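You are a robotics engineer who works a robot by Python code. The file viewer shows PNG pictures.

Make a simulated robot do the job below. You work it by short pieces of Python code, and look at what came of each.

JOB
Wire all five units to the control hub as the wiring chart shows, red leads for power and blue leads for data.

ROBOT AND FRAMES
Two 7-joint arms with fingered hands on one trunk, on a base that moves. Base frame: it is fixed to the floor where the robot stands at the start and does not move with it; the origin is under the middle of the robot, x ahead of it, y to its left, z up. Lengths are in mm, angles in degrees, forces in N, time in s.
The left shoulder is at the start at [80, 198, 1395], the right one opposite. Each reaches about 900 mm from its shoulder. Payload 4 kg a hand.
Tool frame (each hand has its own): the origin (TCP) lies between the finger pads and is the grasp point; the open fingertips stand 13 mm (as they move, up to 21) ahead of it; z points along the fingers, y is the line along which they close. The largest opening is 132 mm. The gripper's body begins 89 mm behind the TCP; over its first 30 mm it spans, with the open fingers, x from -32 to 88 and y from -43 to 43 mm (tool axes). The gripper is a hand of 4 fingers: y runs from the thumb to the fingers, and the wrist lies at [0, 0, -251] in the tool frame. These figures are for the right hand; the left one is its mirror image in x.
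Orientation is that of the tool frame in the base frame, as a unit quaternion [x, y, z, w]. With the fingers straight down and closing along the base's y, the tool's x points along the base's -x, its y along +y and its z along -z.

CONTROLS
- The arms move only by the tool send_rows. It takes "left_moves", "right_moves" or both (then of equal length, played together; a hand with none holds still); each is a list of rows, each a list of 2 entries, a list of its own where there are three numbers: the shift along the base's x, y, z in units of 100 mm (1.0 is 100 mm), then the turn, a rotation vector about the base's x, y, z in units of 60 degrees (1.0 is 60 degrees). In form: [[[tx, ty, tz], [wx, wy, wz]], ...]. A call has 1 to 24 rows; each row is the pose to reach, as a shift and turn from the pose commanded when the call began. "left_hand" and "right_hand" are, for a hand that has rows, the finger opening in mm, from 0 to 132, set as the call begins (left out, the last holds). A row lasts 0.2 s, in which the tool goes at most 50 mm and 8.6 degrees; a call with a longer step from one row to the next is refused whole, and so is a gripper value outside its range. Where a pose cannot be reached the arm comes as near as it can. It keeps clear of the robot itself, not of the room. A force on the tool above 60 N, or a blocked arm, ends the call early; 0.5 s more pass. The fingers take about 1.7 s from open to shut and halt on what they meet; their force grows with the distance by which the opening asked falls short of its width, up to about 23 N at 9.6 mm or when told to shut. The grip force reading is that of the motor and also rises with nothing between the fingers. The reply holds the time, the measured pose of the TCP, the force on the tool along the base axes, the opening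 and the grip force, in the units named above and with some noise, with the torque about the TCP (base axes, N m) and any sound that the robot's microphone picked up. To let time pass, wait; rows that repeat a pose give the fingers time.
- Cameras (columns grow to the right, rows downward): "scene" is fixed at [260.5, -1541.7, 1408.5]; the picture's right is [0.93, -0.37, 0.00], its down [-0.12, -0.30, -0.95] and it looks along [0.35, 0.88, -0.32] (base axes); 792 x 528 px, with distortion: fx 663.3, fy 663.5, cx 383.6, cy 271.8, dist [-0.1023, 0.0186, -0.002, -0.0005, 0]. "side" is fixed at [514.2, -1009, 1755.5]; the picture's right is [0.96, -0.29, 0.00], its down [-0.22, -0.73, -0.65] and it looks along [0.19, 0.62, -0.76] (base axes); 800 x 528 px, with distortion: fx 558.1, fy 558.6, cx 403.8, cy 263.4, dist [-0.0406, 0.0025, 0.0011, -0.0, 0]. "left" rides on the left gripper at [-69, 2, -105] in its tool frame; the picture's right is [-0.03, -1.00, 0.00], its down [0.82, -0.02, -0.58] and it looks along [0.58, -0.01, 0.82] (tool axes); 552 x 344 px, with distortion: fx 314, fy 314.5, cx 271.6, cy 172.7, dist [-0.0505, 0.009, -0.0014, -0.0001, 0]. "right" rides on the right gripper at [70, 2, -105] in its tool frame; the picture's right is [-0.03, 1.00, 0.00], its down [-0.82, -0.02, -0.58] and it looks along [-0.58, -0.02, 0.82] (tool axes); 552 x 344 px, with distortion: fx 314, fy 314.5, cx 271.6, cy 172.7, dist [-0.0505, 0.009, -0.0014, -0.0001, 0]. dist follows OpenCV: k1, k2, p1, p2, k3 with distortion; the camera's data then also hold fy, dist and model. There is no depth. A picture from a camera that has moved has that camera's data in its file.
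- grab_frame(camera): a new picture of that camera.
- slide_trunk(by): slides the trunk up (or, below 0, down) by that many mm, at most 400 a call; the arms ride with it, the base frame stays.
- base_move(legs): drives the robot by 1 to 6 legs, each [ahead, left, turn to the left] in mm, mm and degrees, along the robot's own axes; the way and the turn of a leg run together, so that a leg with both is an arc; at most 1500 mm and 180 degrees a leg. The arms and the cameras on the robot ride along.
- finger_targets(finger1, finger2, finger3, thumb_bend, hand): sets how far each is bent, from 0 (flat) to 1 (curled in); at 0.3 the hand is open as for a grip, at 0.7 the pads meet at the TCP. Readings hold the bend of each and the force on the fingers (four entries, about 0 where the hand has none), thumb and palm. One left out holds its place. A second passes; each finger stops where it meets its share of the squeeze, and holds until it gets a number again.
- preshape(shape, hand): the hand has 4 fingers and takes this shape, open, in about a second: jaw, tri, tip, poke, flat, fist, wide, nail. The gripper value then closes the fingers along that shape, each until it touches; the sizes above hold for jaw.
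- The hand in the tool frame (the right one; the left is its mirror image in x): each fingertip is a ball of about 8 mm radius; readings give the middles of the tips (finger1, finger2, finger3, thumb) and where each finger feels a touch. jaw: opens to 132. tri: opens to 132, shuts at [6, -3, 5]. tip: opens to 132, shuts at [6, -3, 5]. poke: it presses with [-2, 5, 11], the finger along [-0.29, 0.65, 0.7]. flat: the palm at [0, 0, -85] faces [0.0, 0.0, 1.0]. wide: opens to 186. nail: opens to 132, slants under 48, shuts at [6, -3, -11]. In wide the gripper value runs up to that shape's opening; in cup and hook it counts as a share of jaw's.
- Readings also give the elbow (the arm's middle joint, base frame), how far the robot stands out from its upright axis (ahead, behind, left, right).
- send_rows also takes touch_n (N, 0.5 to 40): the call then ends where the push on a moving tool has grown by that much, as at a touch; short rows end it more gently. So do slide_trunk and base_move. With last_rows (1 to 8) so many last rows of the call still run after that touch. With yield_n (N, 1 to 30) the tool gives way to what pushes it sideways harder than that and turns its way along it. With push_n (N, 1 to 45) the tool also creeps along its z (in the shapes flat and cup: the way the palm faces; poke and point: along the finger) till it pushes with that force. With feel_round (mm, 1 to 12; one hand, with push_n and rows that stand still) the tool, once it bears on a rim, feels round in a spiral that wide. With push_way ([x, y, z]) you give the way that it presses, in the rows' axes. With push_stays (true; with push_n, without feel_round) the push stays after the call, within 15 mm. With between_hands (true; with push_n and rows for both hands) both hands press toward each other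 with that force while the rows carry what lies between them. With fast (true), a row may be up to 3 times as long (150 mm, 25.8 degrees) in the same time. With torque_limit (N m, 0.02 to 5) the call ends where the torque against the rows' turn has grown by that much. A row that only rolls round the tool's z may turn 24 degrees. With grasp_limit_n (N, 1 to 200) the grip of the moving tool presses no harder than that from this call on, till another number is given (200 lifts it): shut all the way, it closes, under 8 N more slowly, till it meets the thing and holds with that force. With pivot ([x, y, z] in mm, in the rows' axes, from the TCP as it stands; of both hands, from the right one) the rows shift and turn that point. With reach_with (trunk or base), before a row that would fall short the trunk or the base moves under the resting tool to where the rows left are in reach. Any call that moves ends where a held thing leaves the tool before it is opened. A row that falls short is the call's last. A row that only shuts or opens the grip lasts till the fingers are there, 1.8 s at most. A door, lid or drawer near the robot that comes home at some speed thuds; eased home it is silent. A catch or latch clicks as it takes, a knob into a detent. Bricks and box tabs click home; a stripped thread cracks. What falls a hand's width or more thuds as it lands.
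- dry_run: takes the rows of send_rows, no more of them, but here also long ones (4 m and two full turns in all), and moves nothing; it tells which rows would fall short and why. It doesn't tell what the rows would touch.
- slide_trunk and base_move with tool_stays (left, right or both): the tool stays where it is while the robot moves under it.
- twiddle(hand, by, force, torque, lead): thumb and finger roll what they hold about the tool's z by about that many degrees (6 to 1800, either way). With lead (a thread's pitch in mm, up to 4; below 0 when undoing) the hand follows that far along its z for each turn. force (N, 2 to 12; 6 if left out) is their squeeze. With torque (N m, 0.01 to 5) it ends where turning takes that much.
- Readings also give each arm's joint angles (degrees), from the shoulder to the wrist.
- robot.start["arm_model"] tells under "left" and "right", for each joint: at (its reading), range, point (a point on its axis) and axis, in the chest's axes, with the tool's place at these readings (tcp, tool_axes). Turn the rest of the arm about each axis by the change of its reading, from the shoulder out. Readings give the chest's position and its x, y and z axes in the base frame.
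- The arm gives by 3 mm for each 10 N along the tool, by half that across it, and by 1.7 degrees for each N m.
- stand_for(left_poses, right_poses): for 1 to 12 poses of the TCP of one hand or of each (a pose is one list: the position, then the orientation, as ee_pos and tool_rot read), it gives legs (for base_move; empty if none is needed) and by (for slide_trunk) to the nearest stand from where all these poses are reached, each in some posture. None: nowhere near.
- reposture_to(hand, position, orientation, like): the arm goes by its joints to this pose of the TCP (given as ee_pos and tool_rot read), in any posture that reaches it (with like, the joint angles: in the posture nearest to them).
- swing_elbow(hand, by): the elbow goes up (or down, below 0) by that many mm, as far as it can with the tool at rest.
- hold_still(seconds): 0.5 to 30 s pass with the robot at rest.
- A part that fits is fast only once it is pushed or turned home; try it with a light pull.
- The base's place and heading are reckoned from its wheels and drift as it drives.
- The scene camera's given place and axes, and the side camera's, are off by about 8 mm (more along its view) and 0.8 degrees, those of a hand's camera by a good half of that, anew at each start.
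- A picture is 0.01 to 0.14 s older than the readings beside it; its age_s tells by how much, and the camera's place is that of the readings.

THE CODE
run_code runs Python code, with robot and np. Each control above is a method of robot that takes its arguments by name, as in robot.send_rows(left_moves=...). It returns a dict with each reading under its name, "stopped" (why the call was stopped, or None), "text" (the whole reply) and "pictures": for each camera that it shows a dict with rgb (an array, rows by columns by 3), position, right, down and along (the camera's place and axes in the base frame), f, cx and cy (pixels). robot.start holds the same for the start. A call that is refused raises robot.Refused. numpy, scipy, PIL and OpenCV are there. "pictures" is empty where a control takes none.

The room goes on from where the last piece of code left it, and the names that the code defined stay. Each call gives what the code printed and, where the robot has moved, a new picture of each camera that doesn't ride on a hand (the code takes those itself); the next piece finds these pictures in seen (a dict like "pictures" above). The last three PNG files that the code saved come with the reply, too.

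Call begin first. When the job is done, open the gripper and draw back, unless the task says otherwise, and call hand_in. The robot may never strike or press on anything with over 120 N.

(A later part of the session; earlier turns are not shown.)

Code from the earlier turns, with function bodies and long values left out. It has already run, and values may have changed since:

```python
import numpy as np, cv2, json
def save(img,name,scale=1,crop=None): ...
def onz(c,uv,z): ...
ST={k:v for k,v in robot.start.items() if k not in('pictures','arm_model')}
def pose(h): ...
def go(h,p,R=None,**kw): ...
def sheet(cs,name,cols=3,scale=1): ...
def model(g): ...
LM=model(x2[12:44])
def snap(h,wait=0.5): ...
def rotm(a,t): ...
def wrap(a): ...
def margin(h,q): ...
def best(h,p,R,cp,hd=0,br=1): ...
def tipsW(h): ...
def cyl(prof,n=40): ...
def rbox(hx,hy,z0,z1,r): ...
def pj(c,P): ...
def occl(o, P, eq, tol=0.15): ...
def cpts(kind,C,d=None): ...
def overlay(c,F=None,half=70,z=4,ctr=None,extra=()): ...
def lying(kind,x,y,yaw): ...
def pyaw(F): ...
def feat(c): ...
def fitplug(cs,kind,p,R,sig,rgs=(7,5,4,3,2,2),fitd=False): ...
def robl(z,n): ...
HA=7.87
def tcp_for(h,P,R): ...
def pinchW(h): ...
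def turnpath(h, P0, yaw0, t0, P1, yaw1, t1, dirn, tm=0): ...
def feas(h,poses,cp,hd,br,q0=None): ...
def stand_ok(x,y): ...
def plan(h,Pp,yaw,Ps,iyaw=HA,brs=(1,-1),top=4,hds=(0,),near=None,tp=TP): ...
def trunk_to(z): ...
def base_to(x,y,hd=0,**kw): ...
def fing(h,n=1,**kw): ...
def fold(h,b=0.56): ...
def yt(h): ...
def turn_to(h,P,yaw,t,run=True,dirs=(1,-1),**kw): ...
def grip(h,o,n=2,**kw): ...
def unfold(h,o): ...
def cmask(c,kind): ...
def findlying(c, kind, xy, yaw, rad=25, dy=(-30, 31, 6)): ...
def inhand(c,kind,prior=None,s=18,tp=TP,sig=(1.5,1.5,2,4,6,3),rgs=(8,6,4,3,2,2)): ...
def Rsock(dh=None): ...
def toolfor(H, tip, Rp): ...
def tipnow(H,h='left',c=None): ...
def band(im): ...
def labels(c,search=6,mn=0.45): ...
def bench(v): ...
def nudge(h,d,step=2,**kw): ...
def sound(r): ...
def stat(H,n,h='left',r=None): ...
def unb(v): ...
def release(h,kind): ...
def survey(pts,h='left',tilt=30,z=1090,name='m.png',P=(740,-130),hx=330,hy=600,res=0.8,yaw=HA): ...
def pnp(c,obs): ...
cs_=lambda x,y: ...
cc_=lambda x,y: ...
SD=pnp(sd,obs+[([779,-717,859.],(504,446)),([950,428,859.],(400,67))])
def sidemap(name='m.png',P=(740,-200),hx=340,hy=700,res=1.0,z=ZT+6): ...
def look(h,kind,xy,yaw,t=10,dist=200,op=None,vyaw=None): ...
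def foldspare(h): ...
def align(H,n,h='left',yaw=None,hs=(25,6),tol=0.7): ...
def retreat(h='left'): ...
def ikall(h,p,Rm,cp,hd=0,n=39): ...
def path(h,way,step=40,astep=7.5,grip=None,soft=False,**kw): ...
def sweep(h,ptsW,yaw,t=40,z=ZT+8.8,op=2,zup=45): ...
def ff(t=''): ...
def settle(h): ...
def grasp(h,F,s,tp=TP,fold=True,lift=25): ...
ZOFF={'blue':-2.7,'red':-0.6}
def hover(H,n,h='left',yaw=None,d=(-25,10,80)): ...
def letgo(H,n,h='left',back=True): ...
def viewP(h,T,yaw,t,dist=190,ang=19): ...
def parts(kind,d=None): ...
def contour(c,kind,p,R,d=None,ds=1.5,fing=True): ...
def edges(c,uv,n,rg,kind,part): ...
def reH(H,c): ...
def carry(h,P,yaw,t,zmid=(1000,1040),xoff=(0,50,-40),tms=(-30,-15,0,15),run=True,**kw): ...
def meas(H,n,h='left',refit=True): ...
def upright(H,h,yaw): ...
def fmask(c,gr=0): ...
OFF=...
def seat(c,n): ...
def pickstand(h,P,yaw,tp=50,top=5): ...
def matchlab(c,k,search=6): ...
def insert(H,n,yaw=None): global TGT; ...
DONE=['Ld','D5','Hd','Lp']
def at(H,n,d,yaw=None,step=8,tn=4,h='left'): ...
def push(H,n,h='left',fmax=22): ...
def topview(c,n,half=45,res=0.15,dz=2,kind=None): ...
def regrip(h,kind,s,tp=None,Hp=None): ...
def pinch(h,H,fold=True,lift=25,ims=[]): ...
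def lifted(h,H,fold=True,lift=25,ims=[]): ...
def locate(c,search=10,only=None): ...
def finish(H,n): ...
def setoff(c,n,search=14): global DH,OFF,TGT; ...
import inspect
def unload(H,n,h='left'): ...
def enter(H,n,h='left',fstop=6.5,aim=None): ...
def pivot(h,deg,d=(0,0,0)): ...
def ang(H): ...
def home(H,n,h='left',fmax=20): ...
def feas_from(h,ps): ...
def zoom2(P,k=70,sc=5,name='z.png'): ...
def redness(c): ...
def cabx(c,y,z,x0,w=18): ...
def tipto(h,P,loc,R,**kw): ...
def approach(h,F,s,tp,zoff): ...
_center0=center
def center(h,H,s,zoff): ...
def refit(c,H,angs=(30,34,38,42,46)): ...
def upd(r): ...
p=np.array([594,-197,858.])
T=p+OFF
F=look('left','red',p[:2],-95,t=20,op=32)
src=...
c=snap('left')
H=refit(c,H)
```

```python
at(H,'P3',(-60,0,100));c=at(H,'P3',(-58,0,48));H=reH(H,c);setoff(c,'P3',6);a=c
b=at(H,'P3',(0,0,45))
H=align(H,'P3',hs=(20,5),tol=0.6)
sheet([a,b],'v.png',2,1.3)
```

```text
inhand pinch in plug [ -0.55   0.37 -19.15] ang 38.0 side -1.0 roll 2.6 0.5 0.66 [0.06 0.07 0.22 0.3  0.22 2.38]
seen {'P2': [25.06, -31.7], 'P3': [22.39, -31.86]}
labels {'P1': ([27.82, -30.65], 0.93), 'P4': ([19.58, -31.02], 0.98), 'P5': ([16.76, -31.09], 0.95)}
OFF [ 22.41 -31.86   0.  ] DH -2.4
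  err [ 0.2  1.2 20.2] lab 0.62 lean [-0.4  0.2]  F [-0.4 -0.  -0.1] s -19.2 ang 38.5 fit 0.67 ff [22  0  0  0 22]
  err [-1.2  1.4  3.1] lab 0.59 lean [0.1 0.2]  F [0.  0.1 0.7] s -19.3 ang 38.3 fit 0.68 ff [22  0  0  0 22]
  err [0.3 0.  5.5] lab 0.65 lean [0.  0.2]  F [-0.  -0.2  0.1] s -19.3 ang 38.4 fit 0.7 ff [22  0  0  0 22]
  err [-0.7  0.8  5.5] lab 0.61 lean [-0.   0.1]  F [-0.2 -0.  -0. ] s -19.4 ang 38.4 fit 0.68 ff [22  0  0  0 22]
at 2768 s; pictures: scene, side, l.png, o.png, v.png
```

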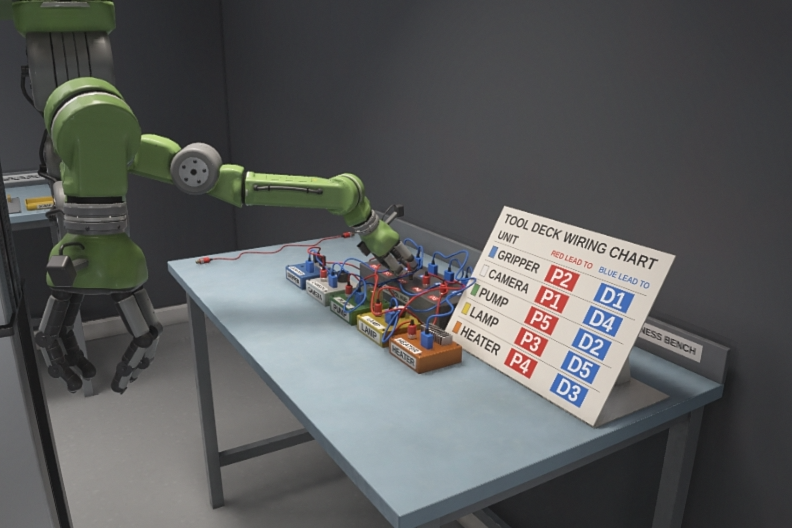

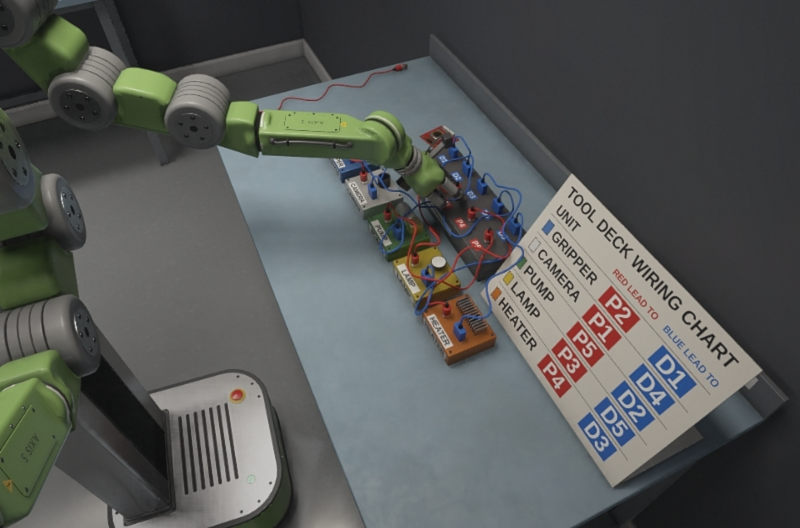

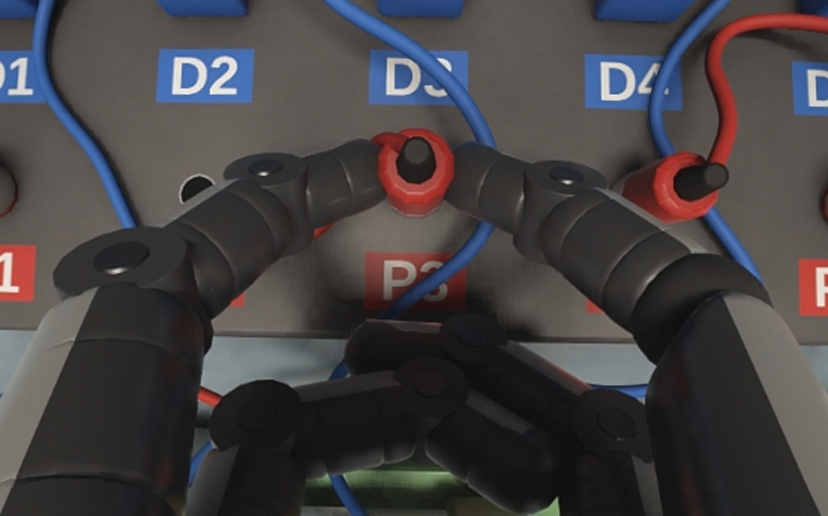

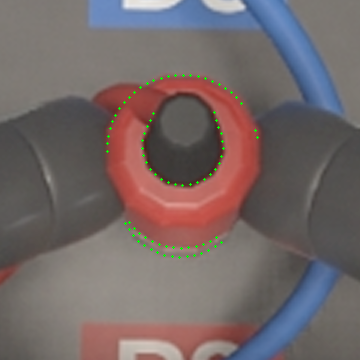

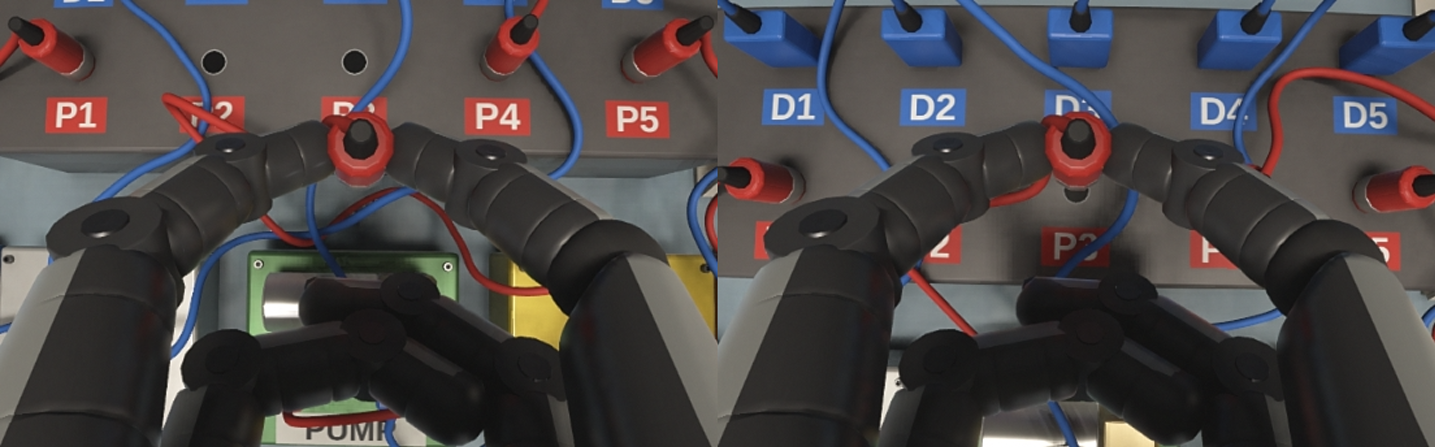

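```python
H,e=enter(H,'P3')
if e[2]<-1.5:
    H,ok=home(H,'P3',fmax=17);print(ok)
    if ok: DONE.append('P3');letgo(H,'P3')
```

```text
err [-0.7  0.8  5.4] lab 0.62 lean [0.  0.1]  F [-0.  -0.2  0.1] s -19.4 ang 38.3 fit 0.67 ff [22  0  0  0 22]
  err [0.5 0.4 3.5] lab 0.65 lean [0.1 0.1]  F [ 0.3 -0.3  0.1] s -19.4 ang 38.4 fit 0.71 ff [22  0  0  0 22]
  err [-0.3  0.2  2.2] lab 0.62 lean [0.9 0.1]  F [0.6 0.1 0.4] s -19.4 ang 37.4 fit 0.67 ff [22  0  0  0 22]
  err [-0.3  0.2  0.6] lab 0.63 lean [1.  0.6]  F [0.2 0.8 2. ] s -19.4 ang 37.6 fit 0.68 ff [23  0  0  0 22]
  err [-0.4  0.1  0.1] lab 0.63 lean [ 0.4 -0. ]  F [0.1 0.1 2.6] s -19.4 ang 38.1 fit 0.67 ff [22  0  0  0 23]
  err [-0.4  0.2 -1.3] lab 0.63 lean [0.7 0. ]  F [-0.1  0.1  4.3] s -19.4 ang 37.9 fit 0.67 ff [23  0  0  0 23]
  err [-0.4  0.1 -3.2] lab 0.62 lean [ 1.1 -0.4]  F [ 0.1 -0.1  5.2] s -19.3 ang 37.5 fit 0.62 ff [23  0  0  0 23]
  err [-0.3  0.2 -2.9] lab 0.62 lean [ 1.  -0.3]  F [-0.2  0.   6.8] s -19.2 ang 37.9 fit 0.64 ff [23  0  0  0 23]
  err [-0.4  0.1 -2.9] lab 0.62 lean [ 1.  -0.4]  F [-0.3  0.1  6.5] s -19.1 ang 37.9 fit 0.64 ff [23  0  0  0 23]
  err [-0.3  0.  -4.5] lab 0.62 lean [1.4 0.3]  F [-0.4  1.2  9.6] s -19.1 ang 37.7 fit 0.65 ff [24  0  0  0 23]
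  err [-0.5 -0.  -4.7] lab 0.68 lean [-0.4 -0.4]  F [-1.   0.5 12. ] s -19.0 ang 39.5 fit 0.64 ff [25  0  0  0 24]
  err [-0.4  0.  -8.9] lab 0.7 lean [-0.1 -0.3]  F [-0.3  0.6  9. ] s -18.9 ang 39.2 fit 0.66 ff [24  0  0  0 24]
['heard: snap']
  err [-0.5  0.1 -9.2] lab 0.71 lean [-0.7 -0. ]  F [-2.1  1.  12.2] s -18.8 ang 40.0 fit 0.65 ff [25  0  0  0 24]
HOME z -8.9 -9.2
True
  err [-0.3  0.  -9. ] lab 0.67 lean [ 0.2 -0.3]  F [ 3.4 -0.   4.9] s -18.9 ang 38.6 fit 0.64 ff [23  0  0  0 24]
  err [-0.5  0.2 -8. ] lab 0.68 lean [-0.1  0.2]  F [-0.1  0.  -3.8] s -19.0 ang 38.3 fit 0.62 ff [22  0  0  0 22]
open [-17.6, 23.2, 3.7] [-17.8, -25.0, -0.1] [0.0, 0.0, 0.2, 0.1, 0.0, 0.0] []
None [] [0.06, 0.16, 0.18]
at 2797 s; pictures: scene, side, o.png, l.png
```

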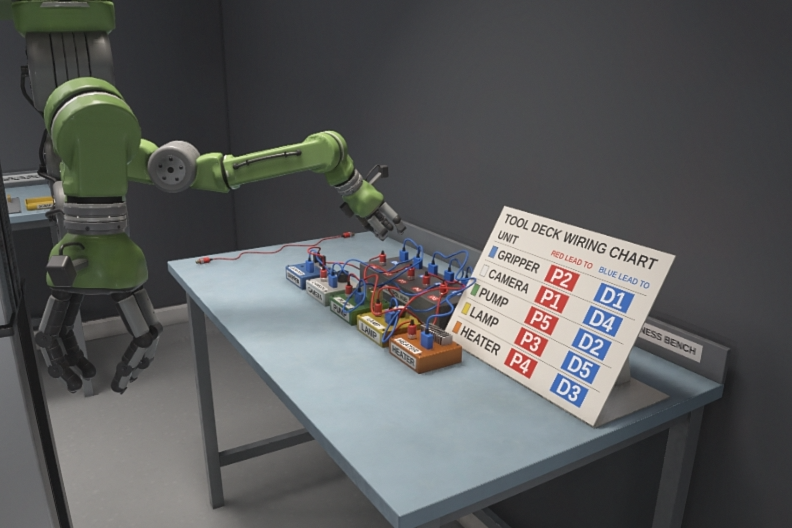

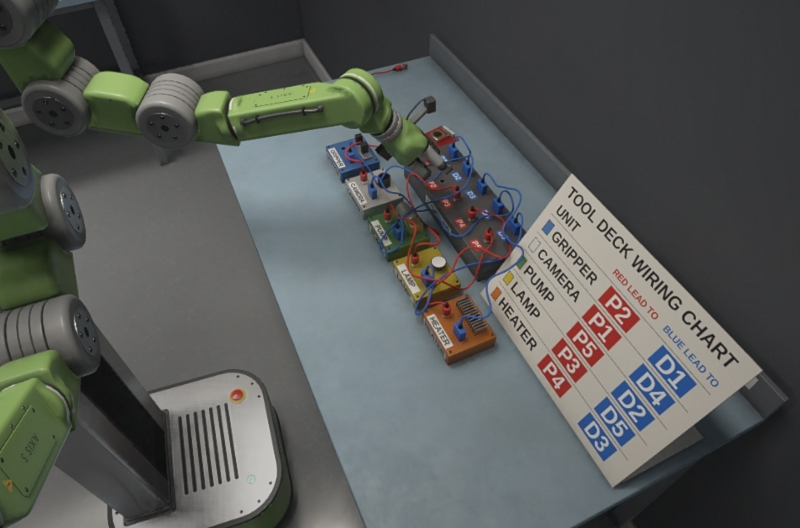

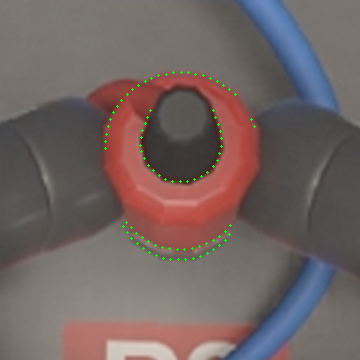

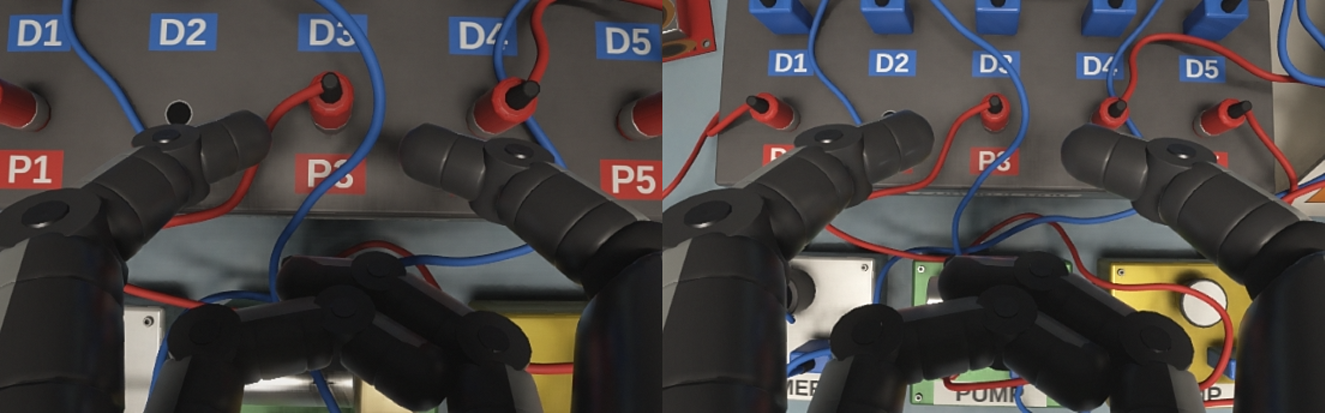

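```python
go('left',pose('left')[0]+[0,0,60],step=15);unfold('left',32)
sidemap(P=(700,200),hx=340,hy=330,res=0.6)
print(onz(SD,(407,66),859),onz(SD,(394,69),859),onz(SD,(234,119),859),onz(SD,(249,114),859))
p=np.array([962,432,858.]);OFFf=np.array([45,-35,0.])
res=plan('left',p+OFFf,10,LM['P2']+OFF,iyaw=HA,brs=(-1,),top=10,tp=53)
pickstand('left',p+OFFf,10,53,12)
```

```text
[968.27 426.46 859.  ] [926.73 421.7  859.  ] [450.32 310.76 859.  ] [491.33 321.41 859.  ]
left br -1 cands 1 []
[(38, 250, -10, 1280), (33, 250, -10, 1330), (29, 250, -10, 1380), (26, 250, -80, 1280), (17, 250, -80, 1330)]
at 2806 s; pictures: scene, side, m.png
```

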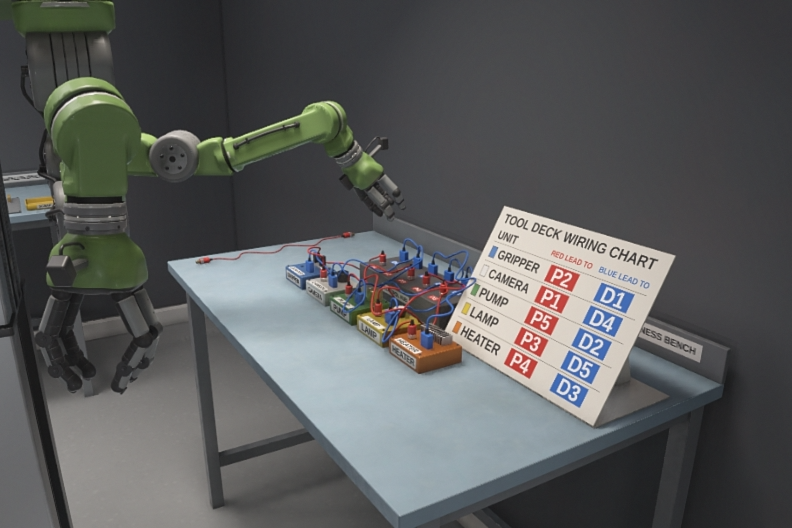

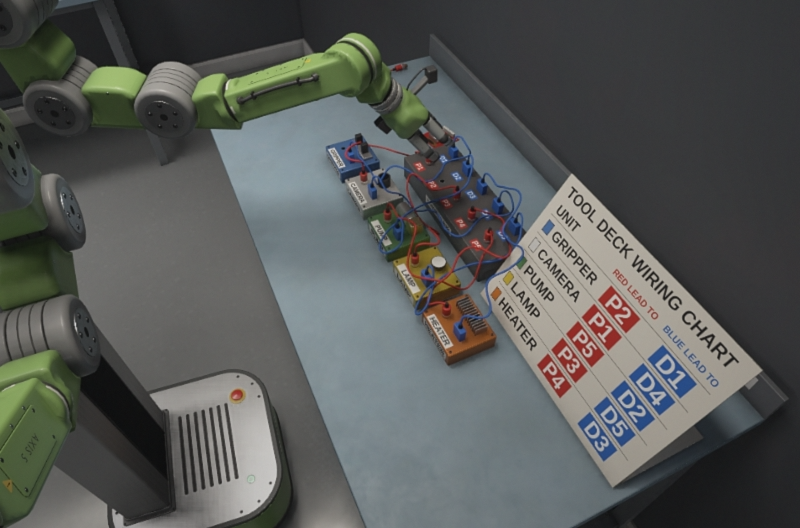

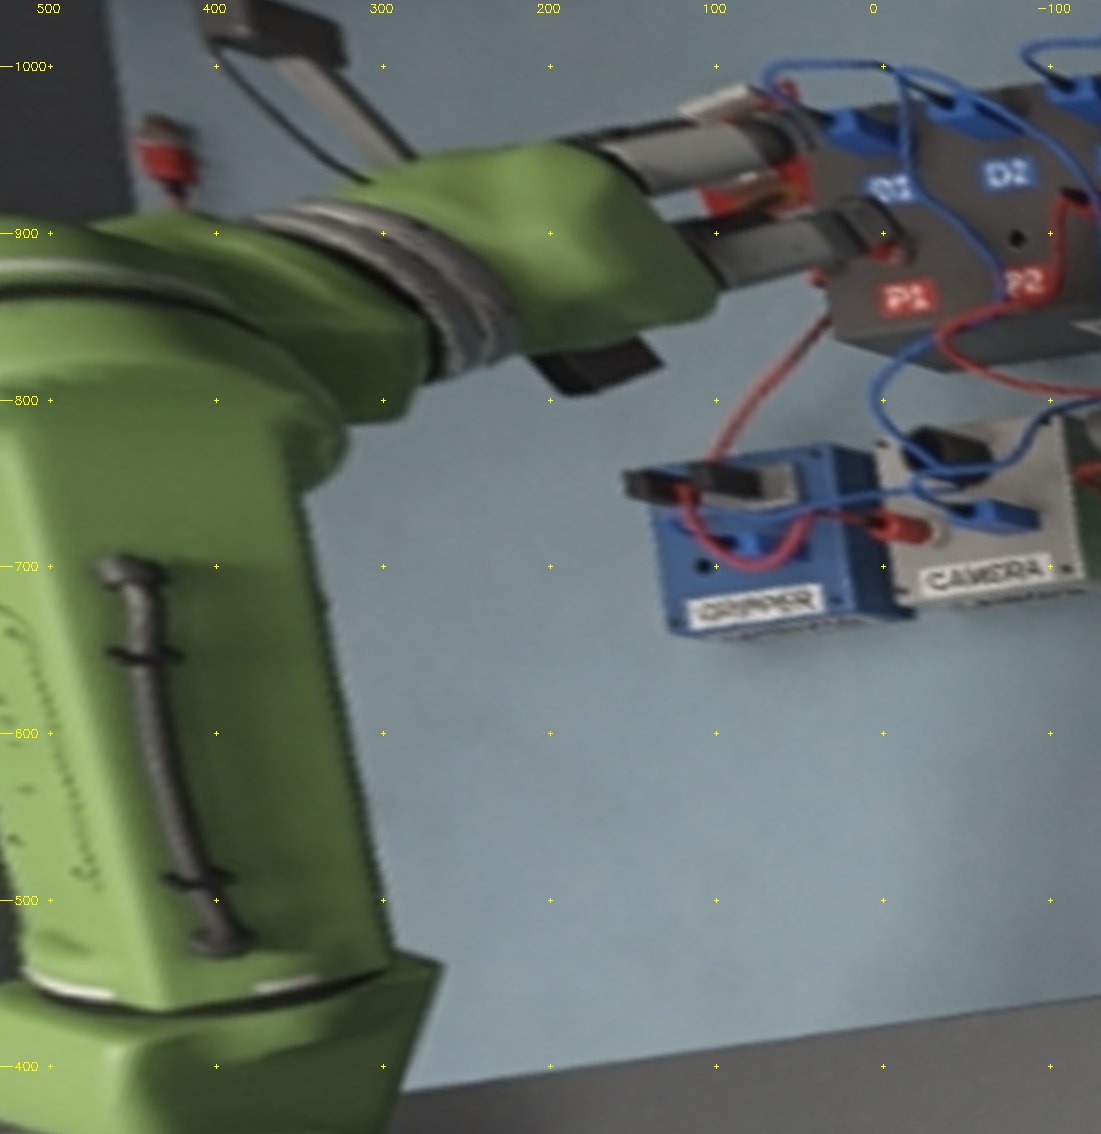

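```python
go('left',pose('left')[0]+[-20,60,50],step=20)
trunk_to(1350);base_to(262,10)
p=np.array([958,430,858.]);OFF[:2]=[47,-33];T=p+OFF;grip('left',30)
carry('left',viewP('left',T,10,22)+[0,0,60],10,22,zmid=(1070,1100))
F=look('left','red',p[:2],10,t=22,op=30)
save(F['c'],'l.png',1.5);save(overlay(F['c'],F,60,3),'o.png')
```

```text
base [257.8, 7.8, -0.5] chest [261.8, 9.9, 1354.4]
carry [[18.1, -175.5, 0.0, 1070.0, 0.0, 0.0], [17.8, -175.5, 0.0, 1070.0, 0.0, 0.2]]
turn [(41, 0, 0)]
lying [1006.52  396.02  859.54] 10.0 score 0.91 0.25 0.74
at 2825 s; pictures: scene, side, l.png, o.png
```

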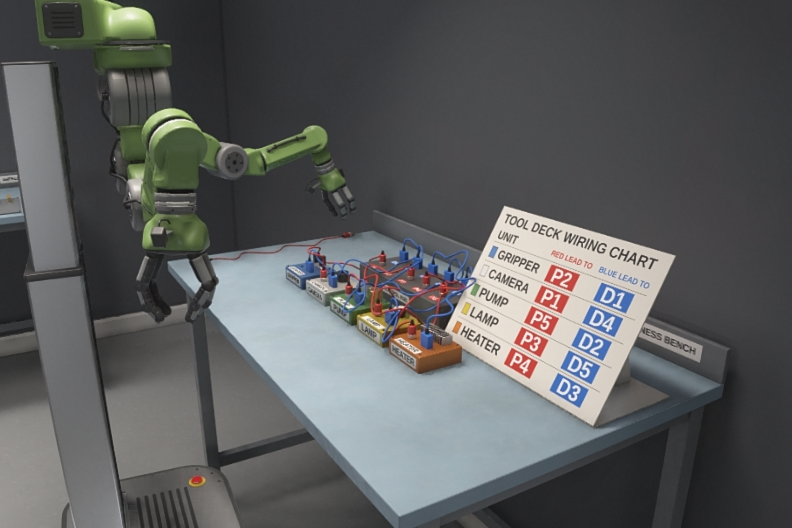

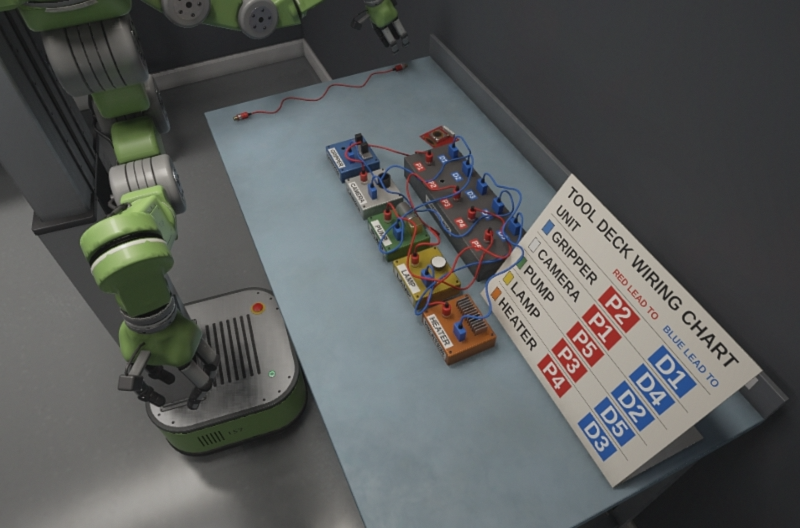

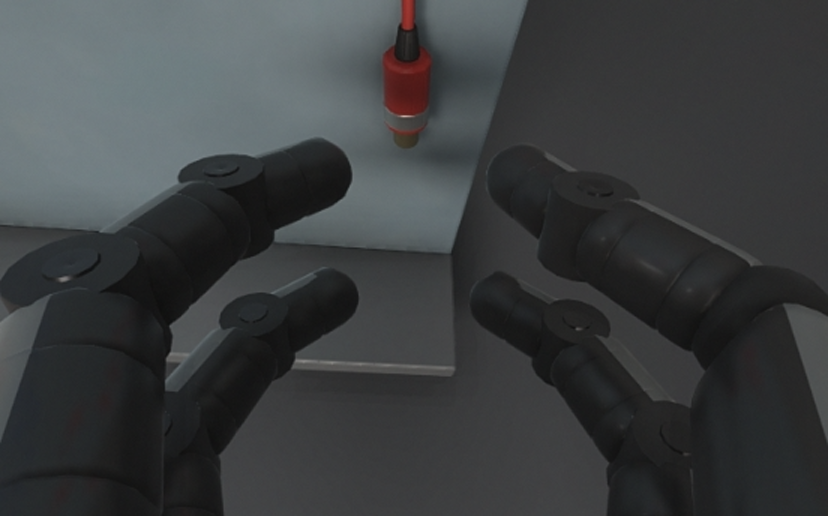

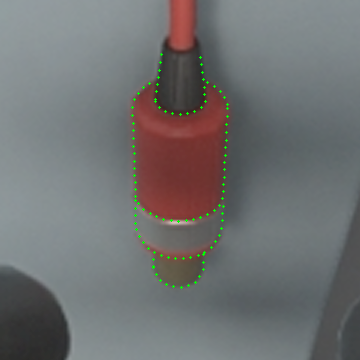

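```python
import inspect
print(F)
c=snap('left'); save(c,'cur.png') if False else None
from PIL import Image
Image.fromarray(c['rgb'] if isinstance(c,dict) else c.rgb).resize((1104,688)).save('cur.png')
```

```text
{'p': array([1006.52,  396.02,  859.54]), 'R': Rotation.from_matrix(array([[ 0.03, -0.17,  0.98],
                            [ 0.01,  0.98,  0.17],
                            [-1.  ,  0.  ,  0.03]])), 'd': None, 'kind': 'red', 'rms': 0.25, 'good': 0.74, 'sd': array([0.33, 0.04, 0.27, 0.19, 0.41, 0.5 ]), 'score': 0.91, 'c': {'position': array([ 885.45,  375.82, 1000.01]), 'right': array([-0.18,  0.98, -0.01]), 'down': array([0.53, 0.11, 0.84]), 'along': array([ 0.83,  0.15, -0.54]), 'f': 314.0, 'cx': 271.6, 'cy': 172.7, 'fy': 314.5, 'dist': array([-0.05,  0.01, -0.  , -0.  ,  0.  ]), 'model': 'radial', 'age_s': 0.048, 'rgb': array([[[113, 124, 127],
        [113, 125, 128],
        [113, 125, 128],
        ...,
        [ 53,  54,  53],
        [ 53,  54,  54],
        [ 52,  52,  54]],

       [[113, 124, 128],
        [113, 124, 128],
        [112, 124, 127],
        ...,
        [ 54,  54,  53],
        [ 51,  52,  52],
        [ 53,  53,  54]],

       [[113, 124, 127],
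        [113, 124, 128],
        [112, 124, 127],
        ...,
        [ 54,  54,  54],
        [ 53,  53,  53],
        [ 53,  53,  54]],

       ...,

       [[ 39,  44,  45],
        [ 40,  44,  46],
        [ 40,  45,  46],
        ...,
        [ 40,  41,  42],
        [ 40,  41,  40],
        [ 42,  42,  40]],

       [[ 39,  44,  46],
        [ 39,  44,  46],
        [ 40,  44,  46],
        ...,
        [ 40,  41,  41],
        [ 40,  41,  40],
        [ 42,  42,  41]],

       [[ 40,  44,  47],
        [ 39,  44,  47],
        [ 40,  45,  47],
        ...,
        [ 41,  41,  42],
        [ 41,  41,  41],
        [ 42,  42,  42]]], shape=(344, 552, 3), dtype=uint8), 'tcp': array([978.8, 394.4, 938.3]), 'R': Rotation.from_matrix(array([[ 0.91,  0.17,  0.37],
                            [ 0.16, -0.99,  0.06],
                            [ 0.37,  0.  , -0.93]])), 'hand': 'left', 'time': 2824.8, 'tips': array([[-17.7,  22.8,   4.5],
       [ 17.9,  22.9,   5.2],
       [ 18.1, -23.2,   4.7],
       [-17.5, -22.6,   4.7]]), 'base': [257.7, 7.7, -0.5], 'pos0': array([ 875.6,  374.7, 1008.8]), 'R0': array([[-0.19,  0.53,  0.83],
       [ 0.98,  0.11,  0.16],
       [-0.01,  0.84, -0.54]]), 'Rt': Rotation.from_matrix(array([[ 0.91,  0.17,  0.37],
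                            [ 0.16, -0.99,  0.06],
                            [ 0.37, -0.  , -0.93]])), 'pt': array([978.05, 394.11, 938.03]), 'feat2': array([[[ -8.44,  14.41, 139.  ],
        [ -8.95,  15.07, 139.24],
        [ -9.08,  15.16, 139.25],
        ...,
        [ -1.28,   0.05,  96.42],
        [ -1.39,   2.06,  96.51],
        [ -0.17,   3.82,  96.09]],

       [[ -8.37,  15.  , 139.09],
        [ -8.5 ,  15.17, 139.1 ],
        [ -9.  ,  15.24, 138.89],
        ...,
        [ -0.29,  -1.09,  96.54],
        [ -1.15,   1.59,  95.72],
        [ -0.15,   2.29,  96.33]],

       [[ -8.45,  14.5 , 139.02],
        [ -8.51,  15.12, 139.09],
        [ -9.01,  15.34, 138.83],
        ...,
        [ -0.  ,  -0.13,  96.61],
        [ -0.14,   0.54,  96.19],
        [ -0.02,   1.73,  96.42]],

       ...,

       [[ -9.33,  15.73,  87.93],
        [ -8.04,  15.32,  88.4 ],
        [ -8.8 ,  14.97,  88.72],
        ...,
        [ -1.96,   3.98,  86.54],
        [ -1.77,   0.  ,  86.24],
        [ -0.21,  -4.14,  86.84]],

       [[ -9.23,  17.36,  88.3 ],
        [ -9.08,  17.31,  88.36],
        [ -8.  ,  15.46,  88.59],
        ...,
        [ -1.78,   2.84,  86.4 ],
        [ -1.58,   0.03,  86.23],
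        [ -0.19,  -2.31,  87.03]],

       [[ -7.85,  17.66,  88.73],
        [ -9.16,  19.21,  88.6 ],
        [ -8.94,  17.11,  88.93],
        ...,
        [ -0.39,   2.83,  86.86],
        [ -0.19,   0.25,  86.65],
        [ -0.02,  -0.25,  87.31]]], shape=(344, 552, 3), dtype=float32)}}
at 2825 s; pictures: scene, side, cur.png
```

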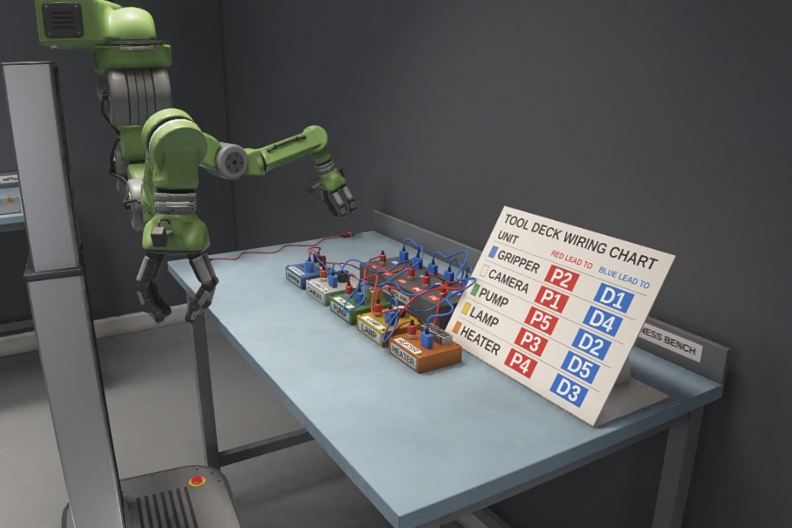

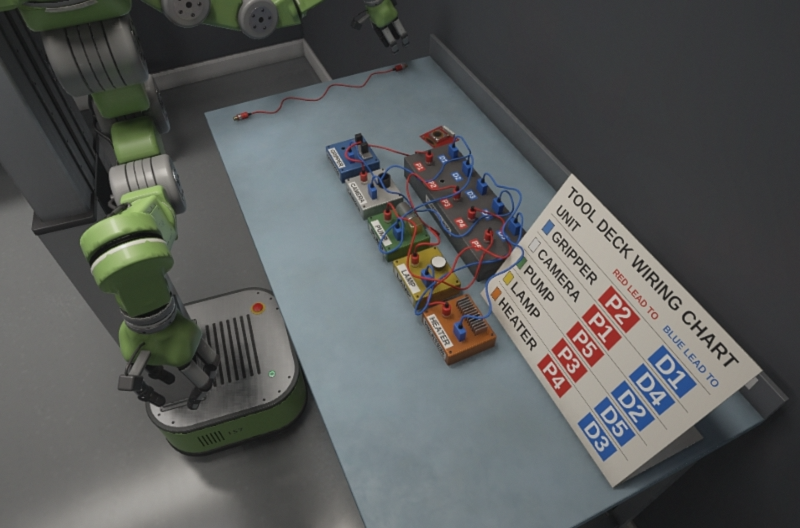

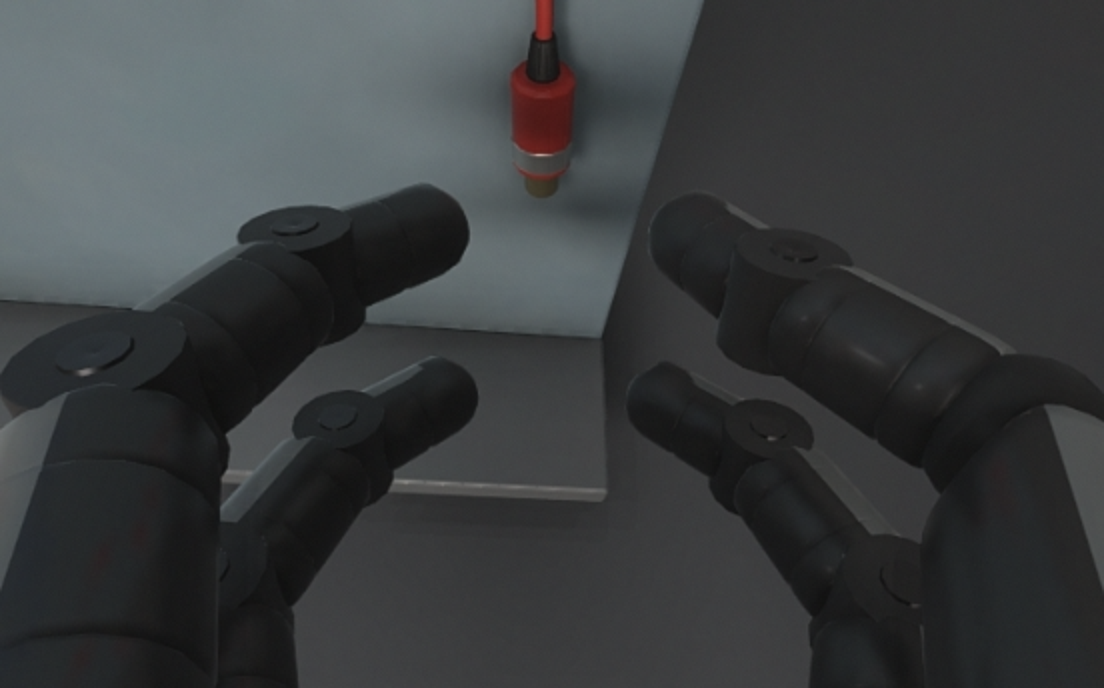

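```python
H=approach('left',F,20,52,-0.8)
c=snap('left')
Image.fromarray(c['rgb']).resize((1104,688)).save('cur.png')
print({k:v for k,v in H.items() if k not in('c','feat2')} if isinstance(H,dict) else H)
```

```text
turn [(41, 0, 0)]
pre [-1.19 -0.41  0.3 ] 10.1 0.43 0.75
down False [-0.54  3.39  0.21] [0.1, 0.1, 0.0, 0.0, 0.0, 0.0]
inhand pinch in plug [ -2.79   2.03 -18.39] ang 37.6 side -0.3 roll -0.4 0.44 0.75 [0.06 0.04 0.26 0.22 0.23 1.7 ]
inhand pinch in plug [ -0.71  -0.12 -19.55] ang 37.5 side -0.1 roll -0.9 0.41 0.77 [0.06 0.04 0.26 0.21 0.22 1.68]
tip on table, up
[985.52 392.11 859.52] [0.06, 0.34, 0.11] [0.0, 0.0, 0.0, 0.0, 0.1, 0.0] [[989.33 369.63 860.11]
 [981.6  414.37 860.05]]
{'p': array([1004.66,  396.15,  858.95]), 'R': Rotation.from_matrix(array([[-0.01, -0.18,  0.98],
                            [ 0.01,  0.98,  0.18],
                            [-1.  ,  0.01, -0.01]])), 'd': None, 'kind': 'red', 'rms': 0.41, 'good': 0.77, 'sd': array([0.06, 0.04, 0.26, 0.21, 0.22, 1.68]), 'pl': array([-6.66, -0.18, 20.94]), 'Rl': Rotation.from_matrix(array([[-0.79,  0.01,  0.61],
                            [-0.01, -1.  , -0.  ],
                            [ 0.61, -0.01,  0.79]]))}
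at 2836 s; pictures: scene, side, l.png, o.png, cur.png
```

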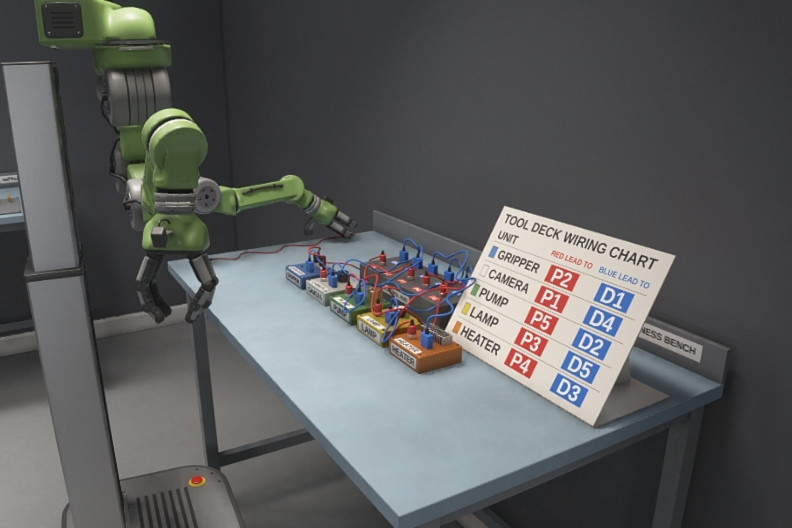

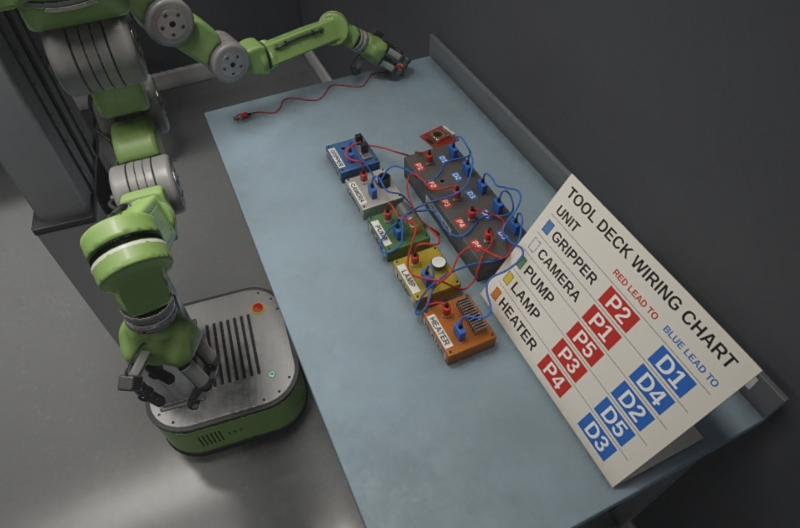

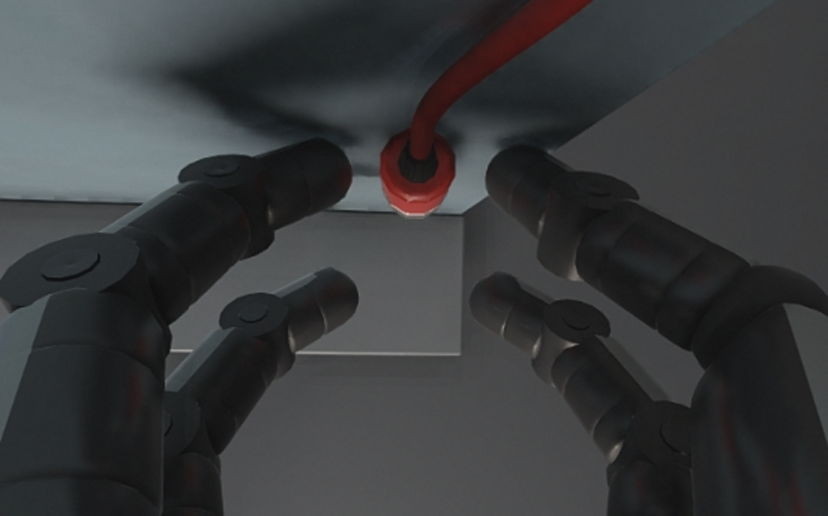

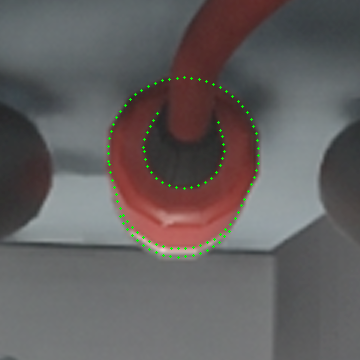

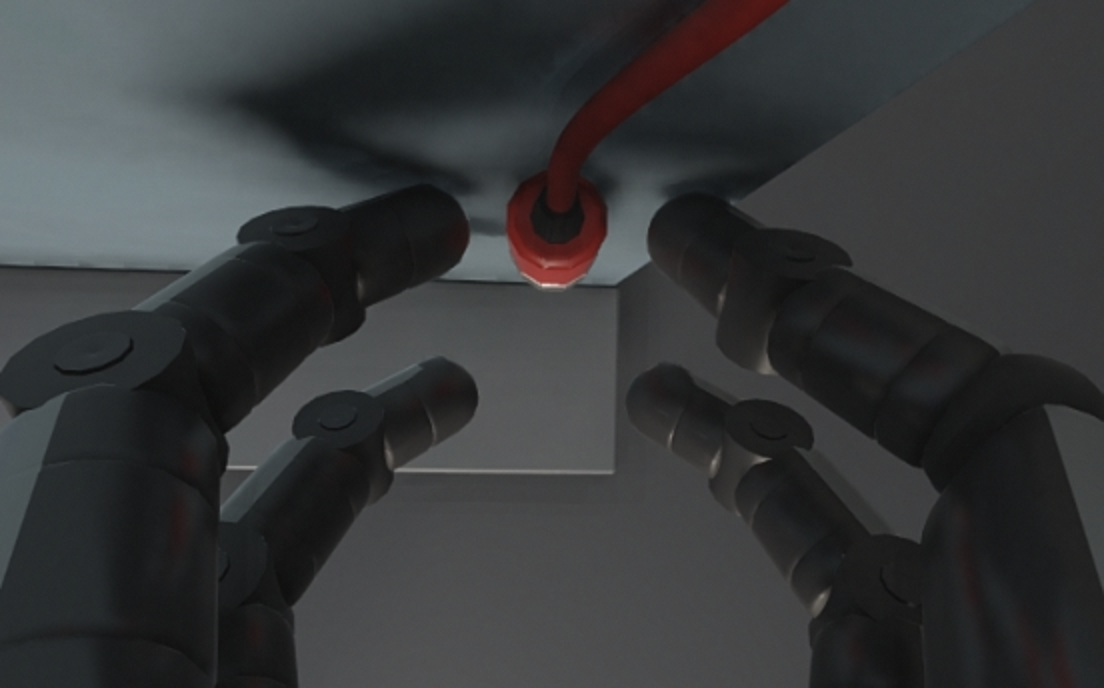

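```python
H=pinch('left',H)
c=snap('left')
Image.fromarray(c['rgb']).resize((1104,688)).save('cur.png')
print(c['tcp'],c['base'],OFF)
```

```text
grip [21.7, 0.0, 0.0, 0.0, 21.7, 0.0] 22.8 [-17.9, 12.6, 4.9] [-18.2, -13.4, 4.7] 4.2 -5.8
grip [21.8, 0.1, 0.0, 0.0, 21.7, 0.0] 23.0 [-17.9, 12.6, 4.9] [-18.2, -13.4, 4.7] 4.2 -5.8
fold [17.7, 9.4, -16.2] [21.5, 0.0, 0.0, 0.0, 21.6, 0.0]
inhand pinch in plug [ -0.38  -0.94 -18.42] ang 38.7 side 1.7 roll -0.2 0.4 0.76 [0.06 0.06 0.22 0.31 0.27 2.3 ]
[992.5 392.9 902.2] [257.7, 7.7, -0.5] [ 47. -33.   0.]
at 2856 s; pictures: scene, side, o.png, cur.png
```

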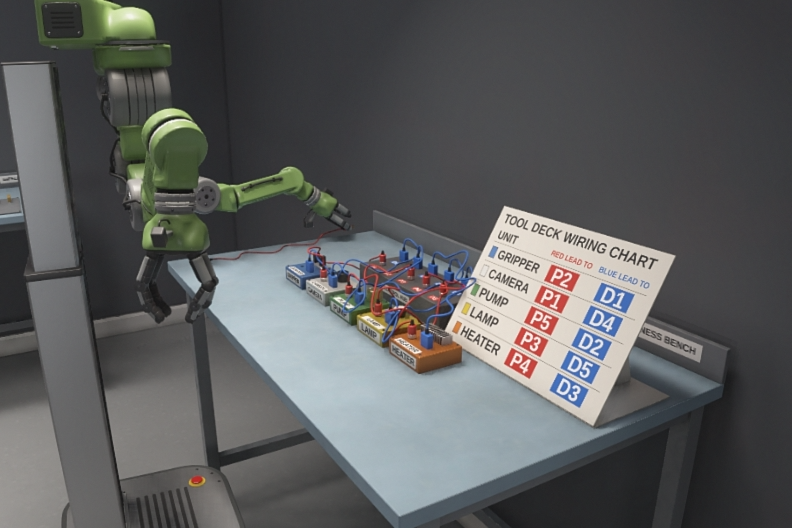

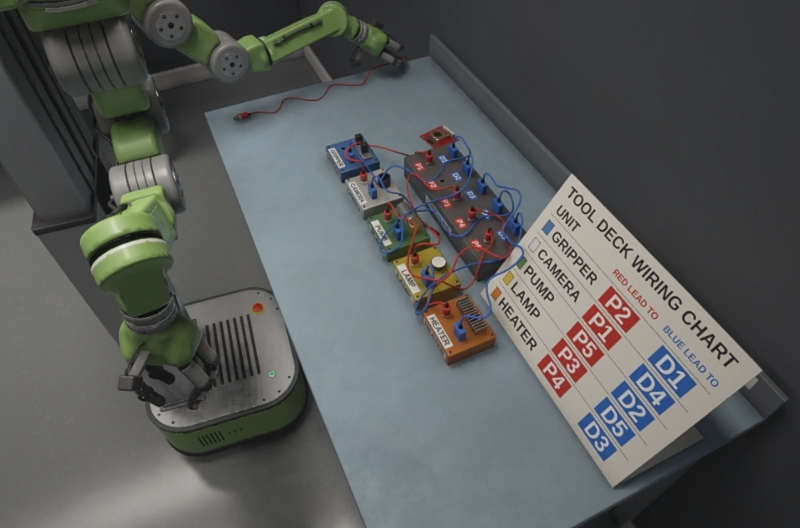

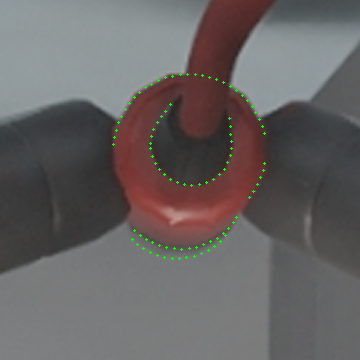

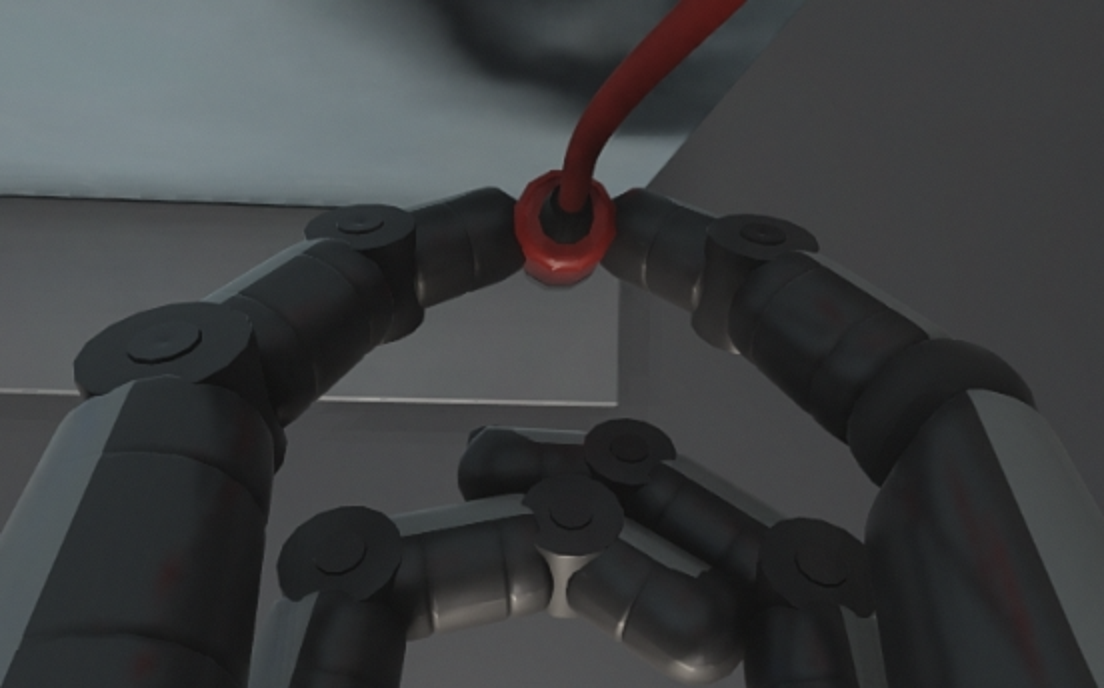

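```python
turn_to('left',np.array([975,345,980.]),10,45)
turn_to('left',np.array([947,217,1080.]),10,40)
c=snap('left')
Image.fromarray(c['rgb']).resize((1104,688)).save('cur.png')
print(c['tcp'],c['base'],OFF)
```

```text
turn [(50, 0, 0)]
turn [(52, 0, 0)]
[ 958.8  218.2 1097.4] [257.7, 7.7, -0.5] [ 47. -33.   0.]
at 2862 s; pictures: scene, side, cur.png
```

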